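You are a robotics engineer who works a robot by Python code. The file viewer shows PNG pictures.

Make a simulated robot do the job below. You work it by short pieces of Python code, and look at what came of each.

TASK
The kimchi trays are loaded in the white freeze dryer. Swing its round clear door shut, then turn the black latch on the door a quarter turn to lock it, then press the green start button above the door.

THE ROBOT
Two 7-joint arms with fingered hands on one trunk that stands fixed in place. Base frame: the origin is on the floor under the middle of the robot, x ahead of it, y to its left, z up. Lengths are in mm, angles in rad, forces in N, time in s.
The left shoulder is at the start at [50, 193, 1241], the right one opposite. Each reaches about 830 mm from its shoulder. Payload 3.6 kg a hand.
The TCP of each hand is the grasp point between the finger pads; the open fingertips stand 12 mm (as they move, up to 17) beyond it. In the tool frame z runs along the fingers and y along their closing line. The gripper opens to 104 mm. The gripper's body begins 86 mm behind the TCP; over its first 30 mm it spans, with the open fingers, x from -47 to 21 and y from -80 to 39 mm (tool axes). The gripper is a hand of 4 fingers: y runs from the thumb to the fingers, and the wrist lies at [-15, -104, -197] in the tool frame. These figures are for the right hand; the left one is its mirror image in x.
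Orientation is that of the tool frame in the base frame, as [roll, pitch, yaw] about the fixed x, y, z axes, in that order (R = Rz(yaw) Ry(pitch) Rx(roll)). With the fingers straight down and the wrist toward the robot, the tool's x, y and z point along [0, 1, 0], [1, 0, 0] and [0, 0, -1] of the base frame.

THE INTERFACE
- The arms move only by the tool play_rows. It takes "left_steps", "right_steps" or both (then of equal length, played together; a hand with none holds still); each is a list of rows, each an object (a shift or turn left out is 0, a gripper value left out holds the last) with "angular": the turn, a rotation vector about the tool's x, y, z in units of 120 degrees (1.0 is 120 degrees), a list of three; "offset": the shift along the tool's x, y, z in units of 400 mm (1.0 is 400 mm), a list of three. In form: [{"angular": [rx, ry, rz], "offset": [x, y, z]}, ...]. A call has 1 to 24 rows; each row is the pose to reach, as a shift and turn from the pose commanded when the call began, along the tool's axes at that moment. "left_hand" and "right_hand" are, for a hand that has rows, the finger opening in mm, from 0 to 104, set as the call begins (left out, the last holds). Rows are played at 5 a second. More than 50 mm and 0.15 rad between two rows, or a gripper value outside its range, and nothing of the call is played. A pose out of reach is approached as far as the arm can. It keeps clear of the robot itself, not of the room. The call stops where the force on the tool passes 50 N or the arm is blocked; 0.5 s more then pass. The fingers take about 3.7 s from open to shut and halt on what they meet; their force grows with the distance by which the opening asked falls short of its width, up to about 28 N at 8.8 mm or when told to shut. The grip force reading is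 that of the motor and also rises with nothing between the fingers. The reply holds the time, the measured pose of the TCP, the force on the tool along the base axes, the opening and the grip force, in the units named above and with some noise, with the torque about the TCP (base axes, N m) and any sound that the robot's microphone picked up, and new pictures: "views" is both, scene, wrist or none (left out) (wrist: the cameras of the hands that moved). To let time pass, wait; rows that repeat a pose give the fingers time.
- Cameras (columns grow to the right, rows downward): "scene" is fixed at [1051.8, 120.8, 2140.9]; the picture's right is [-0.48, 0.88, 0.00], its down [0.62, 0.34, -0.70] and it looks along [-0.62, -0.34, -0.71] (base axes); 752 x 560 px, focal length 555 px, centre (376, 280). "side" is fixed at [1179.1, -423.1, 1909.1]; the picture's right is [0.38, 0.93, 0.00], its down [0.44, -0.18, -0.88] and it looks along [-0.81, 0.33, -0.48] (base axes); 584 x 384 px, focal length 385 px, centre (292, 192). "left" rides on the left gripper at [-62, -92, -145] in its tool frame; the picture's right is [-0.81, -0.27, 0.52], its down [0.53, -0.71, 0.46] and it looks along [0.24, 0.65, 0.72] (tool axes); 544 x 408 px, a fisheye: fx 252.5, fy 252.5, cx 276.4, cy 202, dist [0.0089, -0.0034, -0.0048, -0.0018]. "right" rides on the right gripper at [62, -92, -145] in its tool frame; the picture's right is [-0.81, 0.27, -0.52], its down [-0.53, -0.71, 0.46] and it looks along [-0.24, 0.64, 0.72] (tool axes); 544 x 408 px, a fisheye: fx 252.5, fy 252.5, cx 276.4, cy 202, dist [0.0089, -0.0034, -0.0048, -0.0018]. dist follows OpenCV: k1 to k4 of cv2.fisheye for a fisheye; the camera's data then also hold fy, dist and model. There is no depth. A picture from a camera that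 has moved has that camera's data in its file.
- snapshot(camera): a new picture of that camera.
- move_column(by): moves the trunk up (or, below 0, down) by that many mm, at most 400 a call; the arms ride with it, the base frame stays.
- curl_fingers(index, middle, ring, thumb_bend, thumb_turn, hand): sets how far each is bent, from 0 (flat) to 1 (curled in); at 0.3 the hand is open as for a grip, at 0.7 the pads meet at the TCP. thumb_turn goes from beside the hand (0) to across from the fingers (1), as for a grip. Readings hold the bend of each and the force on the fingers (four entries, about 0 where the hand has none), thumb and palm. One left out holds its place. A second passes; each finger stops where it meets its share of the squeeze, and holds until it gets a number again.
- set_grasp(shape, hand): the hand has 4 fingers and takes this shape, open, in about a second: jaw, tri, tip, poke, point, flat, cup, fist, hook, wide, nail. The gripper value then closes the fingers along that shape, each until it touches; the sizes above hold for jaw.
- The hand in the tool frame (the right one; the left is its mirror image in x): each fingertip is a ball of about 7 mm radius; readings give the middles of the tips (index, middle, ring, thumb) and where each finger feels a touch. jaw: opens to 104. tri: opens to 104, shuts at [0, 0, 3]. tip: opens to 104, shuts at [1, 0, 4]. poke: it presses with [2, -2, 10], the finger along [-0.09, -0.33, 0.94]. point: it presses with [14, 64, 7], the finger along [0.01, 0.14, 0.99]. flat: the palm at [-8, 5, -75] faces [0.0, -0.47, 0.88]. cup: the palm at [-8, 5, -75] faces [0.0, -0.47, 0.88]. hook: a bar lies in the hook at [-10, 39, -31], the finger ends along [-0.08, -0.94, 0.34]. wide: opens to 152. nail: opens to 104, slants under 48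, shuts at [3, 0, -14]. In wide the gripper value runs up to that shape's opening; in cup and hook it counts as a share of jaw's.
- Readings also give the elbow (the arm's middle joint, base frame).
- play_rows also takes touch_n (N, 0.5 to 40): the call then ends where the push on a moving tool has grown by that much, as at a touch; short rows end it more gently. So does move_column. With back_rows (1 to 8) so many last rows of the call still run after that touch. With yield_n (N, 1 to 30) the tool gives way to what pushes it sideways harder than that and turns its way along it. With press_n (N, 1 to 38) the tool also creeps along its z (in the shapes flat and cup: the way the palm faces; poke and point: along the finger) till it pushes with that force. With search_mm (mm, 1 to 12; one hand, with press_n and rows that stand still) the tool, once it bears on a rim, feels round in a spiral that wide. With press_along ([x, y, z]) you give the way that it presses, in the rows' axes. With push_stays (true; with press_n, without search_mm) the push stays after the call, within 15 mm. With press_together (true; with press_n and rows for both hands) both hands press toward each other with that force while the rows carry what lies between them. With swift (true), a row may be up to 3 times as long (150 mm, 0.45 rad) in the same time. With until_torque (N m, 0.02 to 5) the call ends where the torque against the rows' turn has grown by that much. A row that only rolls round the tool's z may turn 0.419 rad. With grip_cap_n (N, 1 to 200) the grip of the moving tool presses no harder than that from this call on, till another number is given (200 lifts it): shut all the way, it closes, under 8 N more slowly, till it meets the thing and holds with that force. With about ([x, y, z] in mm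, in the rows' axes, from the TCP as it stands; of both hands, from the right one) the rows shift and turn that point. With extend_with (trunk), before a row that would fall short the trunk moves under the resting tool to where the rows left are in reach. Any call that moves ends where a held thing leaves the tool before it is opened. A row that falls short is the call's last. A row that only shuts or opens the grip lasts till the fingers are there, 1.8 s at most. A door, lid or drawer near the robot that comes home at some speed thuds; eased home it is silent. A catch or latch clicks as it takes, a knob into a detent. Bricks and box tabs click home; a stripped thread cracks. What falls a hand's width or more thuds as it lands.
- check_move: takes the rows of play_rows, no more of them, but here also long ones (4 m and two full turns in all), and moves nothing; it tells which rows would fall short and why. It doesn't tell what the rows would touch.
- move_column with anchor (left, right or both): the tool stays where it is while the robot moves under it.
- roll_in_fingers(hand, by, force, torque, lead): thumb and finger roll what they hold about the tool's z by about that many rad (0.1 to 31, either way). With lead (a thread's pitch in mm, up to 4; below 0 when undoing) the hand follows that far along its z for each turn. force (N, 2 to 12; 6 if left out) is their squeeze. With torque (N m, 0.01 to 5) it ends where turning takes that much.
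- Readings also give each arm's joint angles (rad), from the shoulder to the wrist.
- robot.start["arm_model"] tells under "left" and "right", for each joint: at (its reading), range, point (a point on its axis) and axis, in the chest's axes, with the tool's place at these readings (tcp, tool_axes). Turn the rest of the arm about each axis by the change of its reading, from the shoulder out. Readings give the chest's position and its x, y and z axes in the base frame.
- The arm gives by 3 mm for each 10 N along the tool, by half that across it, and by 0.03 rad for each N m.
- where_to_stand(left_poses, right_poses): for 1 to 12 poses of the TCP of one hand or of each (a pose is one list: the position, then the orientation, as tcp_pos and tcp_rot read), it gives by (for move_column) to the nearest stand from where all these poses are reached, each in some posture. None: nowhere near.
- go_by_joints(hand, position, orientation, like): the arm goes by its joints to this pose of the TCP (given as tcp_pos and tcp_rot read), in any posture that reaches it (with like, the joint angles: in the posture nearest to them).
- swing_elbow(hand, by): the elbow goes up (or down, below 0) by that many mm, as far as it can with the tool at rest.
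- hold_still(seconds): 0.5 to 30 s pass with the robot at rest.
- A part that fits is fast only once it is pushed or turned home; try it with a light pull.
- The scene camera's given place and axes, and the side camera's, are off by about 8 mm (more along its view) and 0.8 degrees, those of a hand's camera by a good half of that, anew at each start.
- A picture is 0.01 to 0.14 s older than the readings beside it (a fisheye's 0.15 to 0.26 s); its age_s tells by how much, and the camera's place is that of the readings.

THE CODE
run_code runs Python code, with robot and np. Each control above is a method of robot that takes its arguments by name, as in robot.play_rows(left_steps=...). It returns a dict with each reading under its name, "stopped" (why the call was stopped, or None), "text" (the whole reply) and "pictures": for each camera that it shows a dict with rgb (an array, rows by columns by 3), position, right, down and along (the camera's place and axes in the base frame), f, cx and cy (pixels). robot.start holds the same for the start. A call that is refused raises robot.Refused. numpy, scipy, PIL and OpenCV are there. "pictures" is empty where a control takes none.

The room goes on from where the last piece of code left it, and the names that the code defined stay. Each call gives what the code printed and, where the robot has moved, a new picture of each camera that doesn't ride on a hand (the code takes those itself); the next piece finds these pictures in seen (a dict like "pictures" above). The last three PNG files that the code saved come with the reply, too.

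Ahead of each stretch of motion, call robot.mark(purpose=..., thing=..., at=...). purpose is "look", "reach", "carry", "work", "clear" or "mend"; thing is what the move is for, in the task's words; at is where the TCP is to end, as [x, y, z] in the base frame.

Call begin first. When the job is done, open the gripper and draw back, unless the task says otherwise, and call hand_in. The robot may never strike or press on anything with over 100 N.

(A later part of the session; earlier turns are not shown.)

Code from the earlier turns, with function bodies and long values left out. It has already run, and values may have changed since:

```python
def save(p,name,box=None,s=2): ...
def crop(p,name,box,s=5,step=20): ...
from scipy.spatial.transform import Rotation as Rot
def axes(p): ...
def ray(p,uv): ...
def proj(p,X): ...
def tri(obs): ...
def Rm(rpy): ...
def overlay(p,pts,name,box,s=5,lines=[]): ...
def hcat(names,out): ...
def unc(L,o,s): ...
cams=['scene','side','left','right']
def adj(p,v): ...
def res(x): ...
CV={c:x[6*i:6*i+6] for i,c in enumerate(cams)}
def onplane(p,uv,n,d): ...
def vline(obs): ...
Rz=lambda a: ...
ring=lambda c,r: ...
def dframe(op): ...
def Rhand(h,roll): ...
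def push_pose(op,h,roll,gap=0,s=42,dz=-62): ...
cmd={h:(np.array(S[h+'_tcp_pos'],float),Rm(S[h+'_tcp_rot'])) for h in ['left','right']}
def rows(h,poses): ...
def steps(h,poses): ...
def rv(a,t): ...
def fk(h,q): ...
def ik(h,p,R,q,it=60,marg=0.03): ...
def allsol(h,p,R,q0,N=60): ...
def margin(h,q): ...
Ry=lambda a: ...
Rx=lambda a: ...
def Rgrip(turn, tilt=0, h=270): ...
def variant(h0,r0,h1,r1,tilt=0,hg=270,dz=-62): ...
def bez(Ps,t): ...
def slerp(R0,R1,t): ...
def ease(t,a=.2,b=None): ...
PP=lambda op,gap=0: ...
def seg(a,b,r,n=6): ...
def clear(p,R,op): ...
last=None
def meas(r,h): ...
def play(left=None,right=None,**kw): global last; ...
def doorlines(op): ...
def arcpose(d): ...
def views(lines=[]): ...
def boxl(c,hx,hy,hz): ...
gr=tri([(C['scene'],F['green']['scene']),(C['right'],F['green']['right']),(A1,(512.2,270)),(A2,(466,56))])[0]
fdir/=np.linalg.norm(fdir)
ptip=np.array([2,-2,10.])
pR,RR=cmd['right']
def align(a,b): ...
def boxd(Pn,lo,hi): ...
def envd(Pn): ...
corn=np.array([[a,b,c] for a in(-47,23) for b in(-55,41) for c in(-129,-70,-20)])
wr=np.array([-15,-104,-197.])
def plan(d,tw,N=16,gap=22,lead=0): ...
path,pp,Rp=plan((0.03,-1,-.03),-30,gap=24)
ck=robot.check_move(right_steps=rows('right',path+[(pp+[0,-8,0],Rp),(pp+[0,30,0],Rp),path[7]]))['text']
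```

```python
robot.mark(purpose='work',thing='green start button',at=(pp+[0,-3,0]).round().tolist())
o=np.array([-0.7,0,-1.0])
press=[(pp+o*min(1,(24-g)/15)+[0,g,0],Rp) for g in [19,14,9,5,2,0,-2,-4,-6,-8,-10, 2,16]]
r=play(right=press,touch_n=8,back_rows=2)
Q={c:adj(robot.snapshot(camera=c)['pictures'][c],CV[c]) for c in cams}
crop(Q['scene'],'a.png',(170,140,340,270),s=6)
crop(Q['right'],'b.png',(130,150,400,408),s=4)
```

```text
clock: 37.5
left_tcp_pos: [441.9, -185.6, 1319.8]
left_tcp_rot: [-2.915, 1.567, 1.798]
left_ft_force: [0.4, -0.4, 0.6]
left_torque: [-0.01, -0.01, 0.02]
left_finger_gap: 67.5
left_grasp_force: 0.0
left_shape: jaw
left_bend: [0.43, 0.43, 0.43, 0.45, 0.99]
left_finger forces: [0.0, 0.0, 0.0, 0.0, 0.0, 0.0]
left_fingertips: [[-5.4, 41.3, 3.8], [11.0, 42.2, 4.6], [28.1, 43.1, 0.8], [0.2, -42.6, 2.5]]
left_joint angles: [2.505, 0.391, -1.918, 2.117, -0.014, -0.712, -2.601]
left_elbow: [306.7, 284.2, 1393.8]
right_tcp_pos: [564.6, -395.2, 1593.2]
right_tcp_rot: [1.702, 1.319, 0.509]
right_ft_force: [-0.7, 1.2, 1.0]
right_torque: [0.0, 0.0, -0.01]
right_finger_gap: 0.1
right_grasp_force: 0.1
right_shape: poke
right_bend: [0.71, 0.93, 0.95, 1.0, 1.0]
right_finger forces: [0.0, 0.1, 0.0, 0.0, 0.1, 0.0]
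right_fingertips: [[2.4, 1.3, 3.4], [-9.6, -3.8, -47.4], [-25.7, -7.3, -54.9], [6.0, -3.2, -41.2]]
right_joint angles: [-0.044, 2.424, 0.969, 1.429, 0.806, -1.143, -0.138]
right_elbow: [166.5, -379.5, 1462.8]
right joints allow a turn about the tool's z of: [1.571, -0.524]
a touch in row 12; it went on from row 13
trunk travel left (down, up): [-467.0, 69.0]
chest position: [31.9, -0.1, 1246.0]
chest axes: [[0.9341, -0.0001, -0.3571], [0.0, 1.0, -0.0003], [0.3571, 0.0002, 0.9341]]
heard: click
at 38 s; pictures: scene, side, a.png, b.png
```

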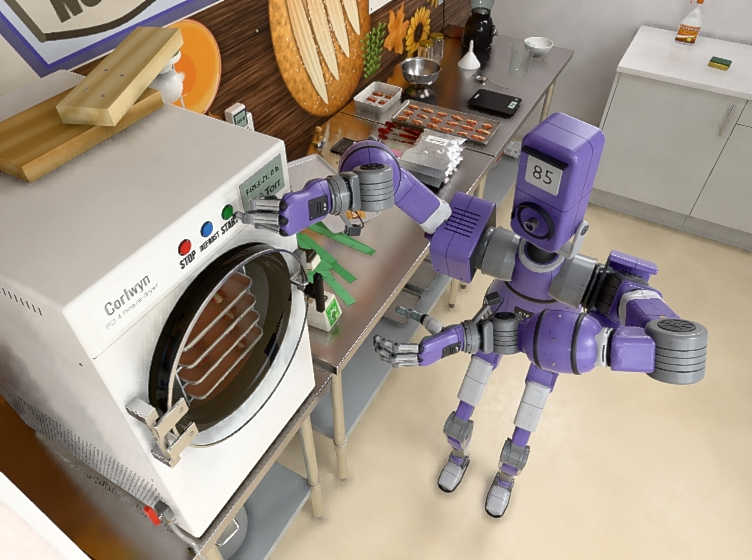

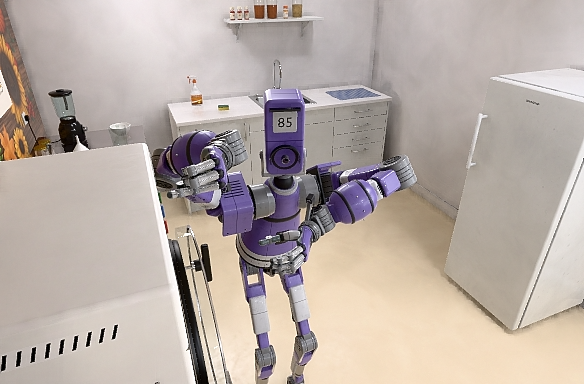

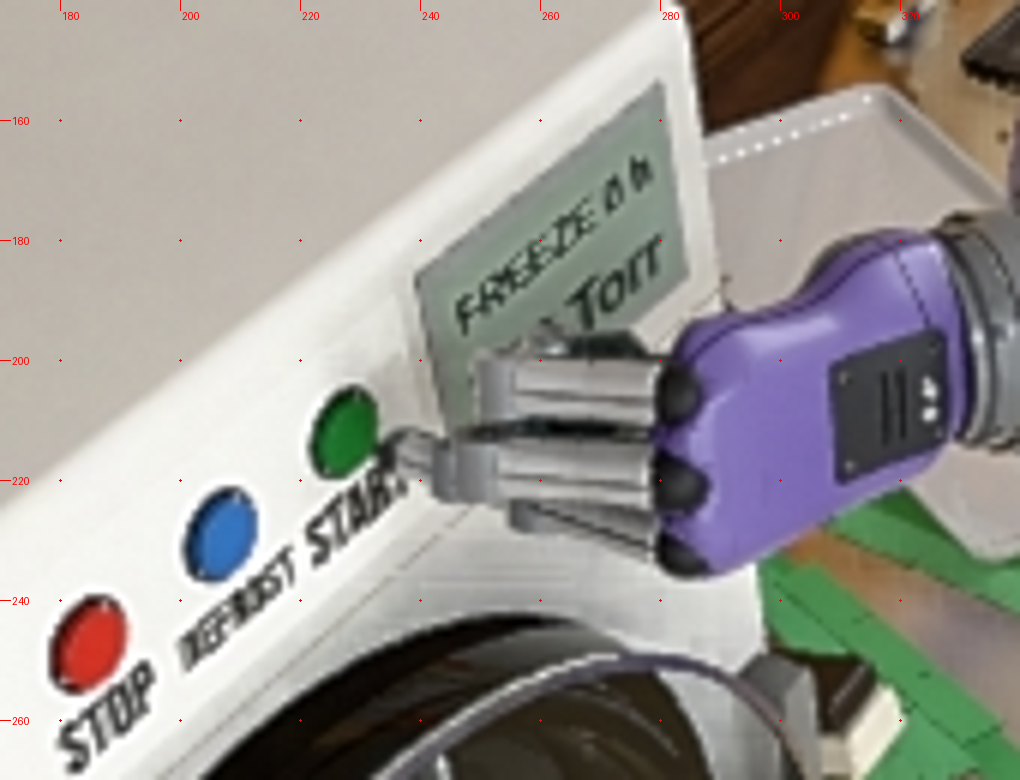

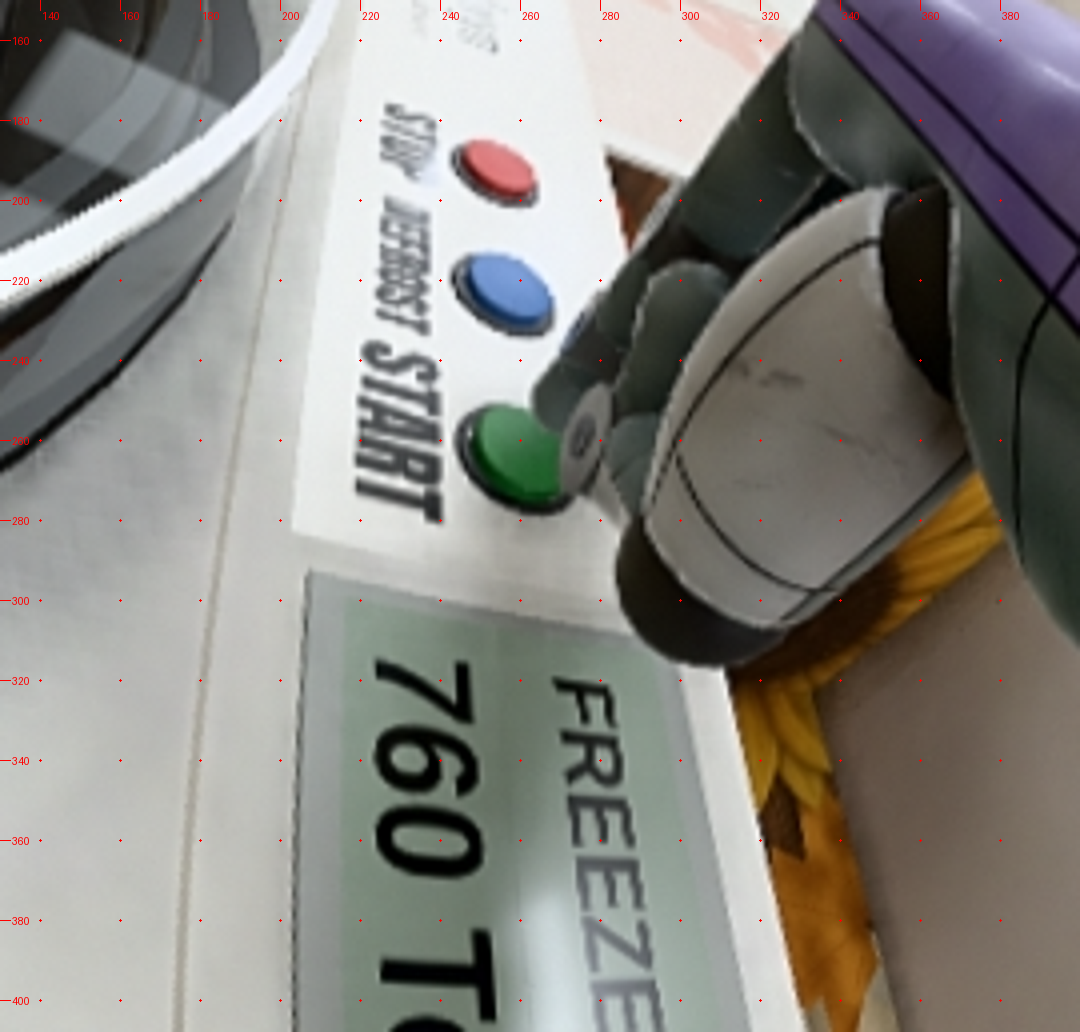

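```python
p0,R0=cmd['right']; w0=p0+R0@wr
R1=Rz(np.radians(32))@R0; w1=w0+[-55,22,0]
N=8
out=[]
for i in range(1,N+1):
    t=ease(i/N,.3); R=slerp(R0,R1,t); out.append((w0+(w1-w0)*t-R@wr,R))
print([p.round().tolist() for p,R in out],steps('right',out).max(0),[envd(p+corn@R.T).min().round() for p,R in out])
ck=robot.check_move(right_steps=rows('right',out))['text'];print(ck)
if ck.startswith('every row'):
    robot.mark(purpose='clear',thing='green start button',at=out[-1][0].round().tolist())
    r=play(right=out)
    r=robot.set_grasp(shape='jaw',hand='right'); print(r['right_finger_gap'],r['right_tcp_pos'],r['stopped'])
    Q={c:adj(robot.snapshot(camera=c)['pictures'][c],CV[c]) for c in cams}
    save(Q['scene'],'a.png',s=2); save(Q['left'],'b.png',s=2)
```

```text
[[564.0, -385.0, 1593.0], [566.0, -372.0, 1593.0], [569.0, -350.0, 1593.0], [569.0, -326.0, 1593.0], [567.0, -302.0, 1593.0], [564.0, -277.0, 1593.0], [560.0, -261.0, 1593.0], [559.0, -256.0, 1593.0]] [24.752  0.1  ] [np.float64(27.0), np.float64(36.0), np.float64(51.0), np.float64(61.0), np.float64(73.0), np.float64(88.0), np.float64(100.0), np.float64(104.0)]
every row is in reach
right fingertips at the last pose, as now bent (base frame): [[563.0, -261.0, 1591.0], [518.0, -238.0, 1603.0], [508.0, -239.0, 1618.0], [525.0, -237.0, 1588.0]]
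clock: 39.5
left_tcp_pos: [441.8, -186.1, 1319.8]
left_tcp_rot: [-2.915, 1.567, 1.798]
left_ft_force: [-1.0, 0.3, -0.5]
left_torque: [0.0, 0.0, -0.03]
left_finger_gap: 67.5
left_grasp_force: 0.1
left_shape: jaw
left_bend: [0.43, 0.43, 0.43, 0.45, 0.99]
left_finger forces: [0.1, 0.0, 0.0, 0.1, 0.0, 0.0]
left_fingertips: [[-5.4, 41.3, 3.8], [11.0, 42.2, 4.6], [28.1, 43.1, 0.8], [0.2, -42.6, 2.5]]
left_joint angles: [2.501, 0.391, -1.918, 2.117, -0.016, -0.712, -2.601]
left_elbow: [306.7, 284.2, 1393.8]
right_tcp_pos: [558.8, -259.8, 1593.5]
right_tcp_rot: [1.705, 1.319, 1.068]
right_ft_force: [-0.2, -0.7, 0.0]
right_torque: [0.01, -0.03, 0.03]
right_finger_gap: 0.1
right_grasp_force: 0.0
right_shape: poke
right_bend: [0.71, 0.93, 0.95, 1.0, 1.0]
right_finger forces: [0.0, 0.0, 0.0, 0.1, 0.0, 0.0]
right_fingertips: [[1.8, 0.0, 2.4], [-9.6, -3.8, -47.4], [-25.7, -7.3, -54.9], [6.0, -3.2, -41.2]]
right_joint angles: [-0.017, 2.332, 1.126, 1.634, 1.037, -0.841, -0.232]
right_elbow: [146.6, -399.8, 1453.0]
right joints allow a turn about the tool's z of: [1.745, -0.873]
trunk travel left (down, up): [-467.0, 69.0]
chest position: [31.7, -0.5, 1246.5]
chest axes: [[0.9345, 0.0, -0.3561], [0.0, 1.0, 0.0], [0.3561, 0.0, 0.9345]]
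99.8 [558.8, -259.5, 1593.3] None
at 40 s; pictures: scene, side, a.png, b.png
```

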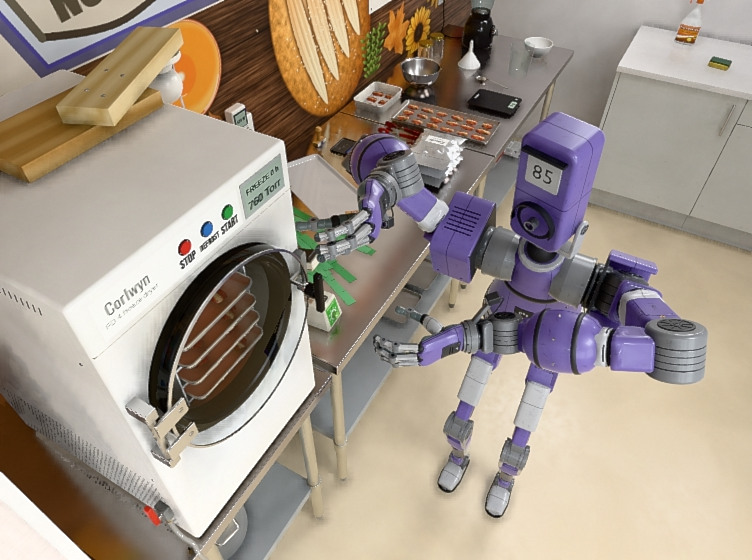

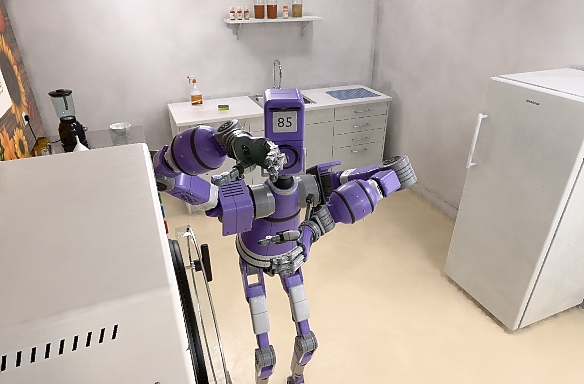

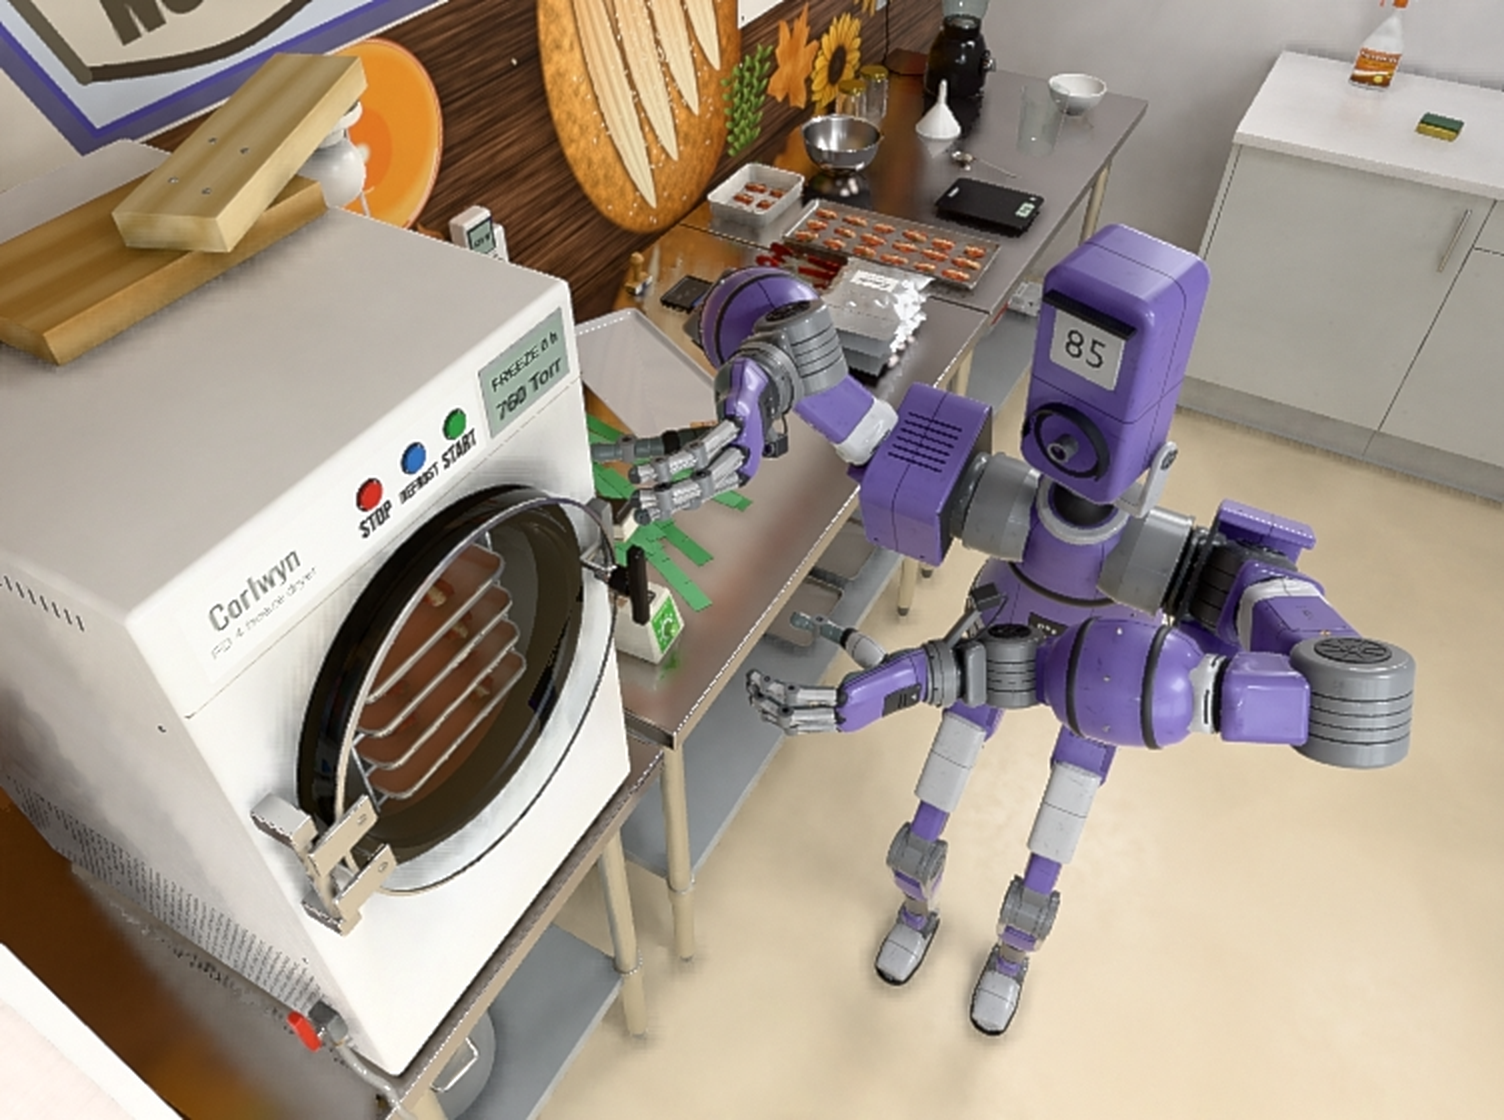

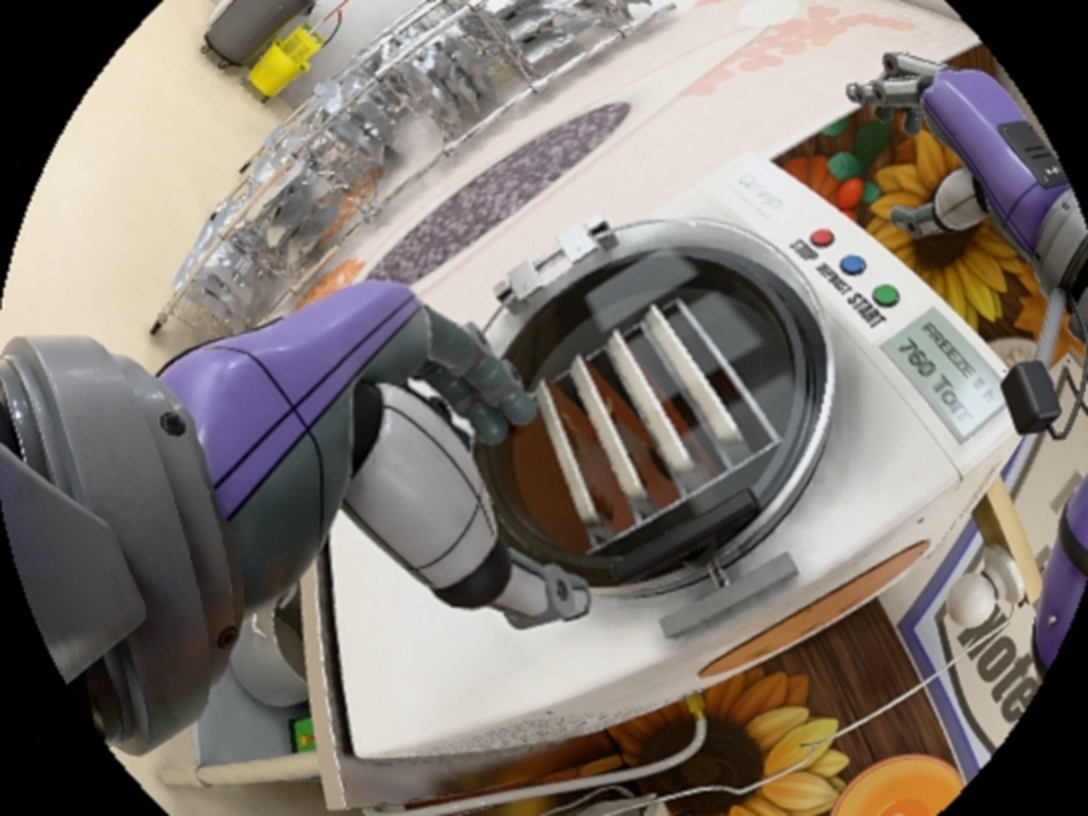

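Request:
hand_in()

```text
Handed in.
```

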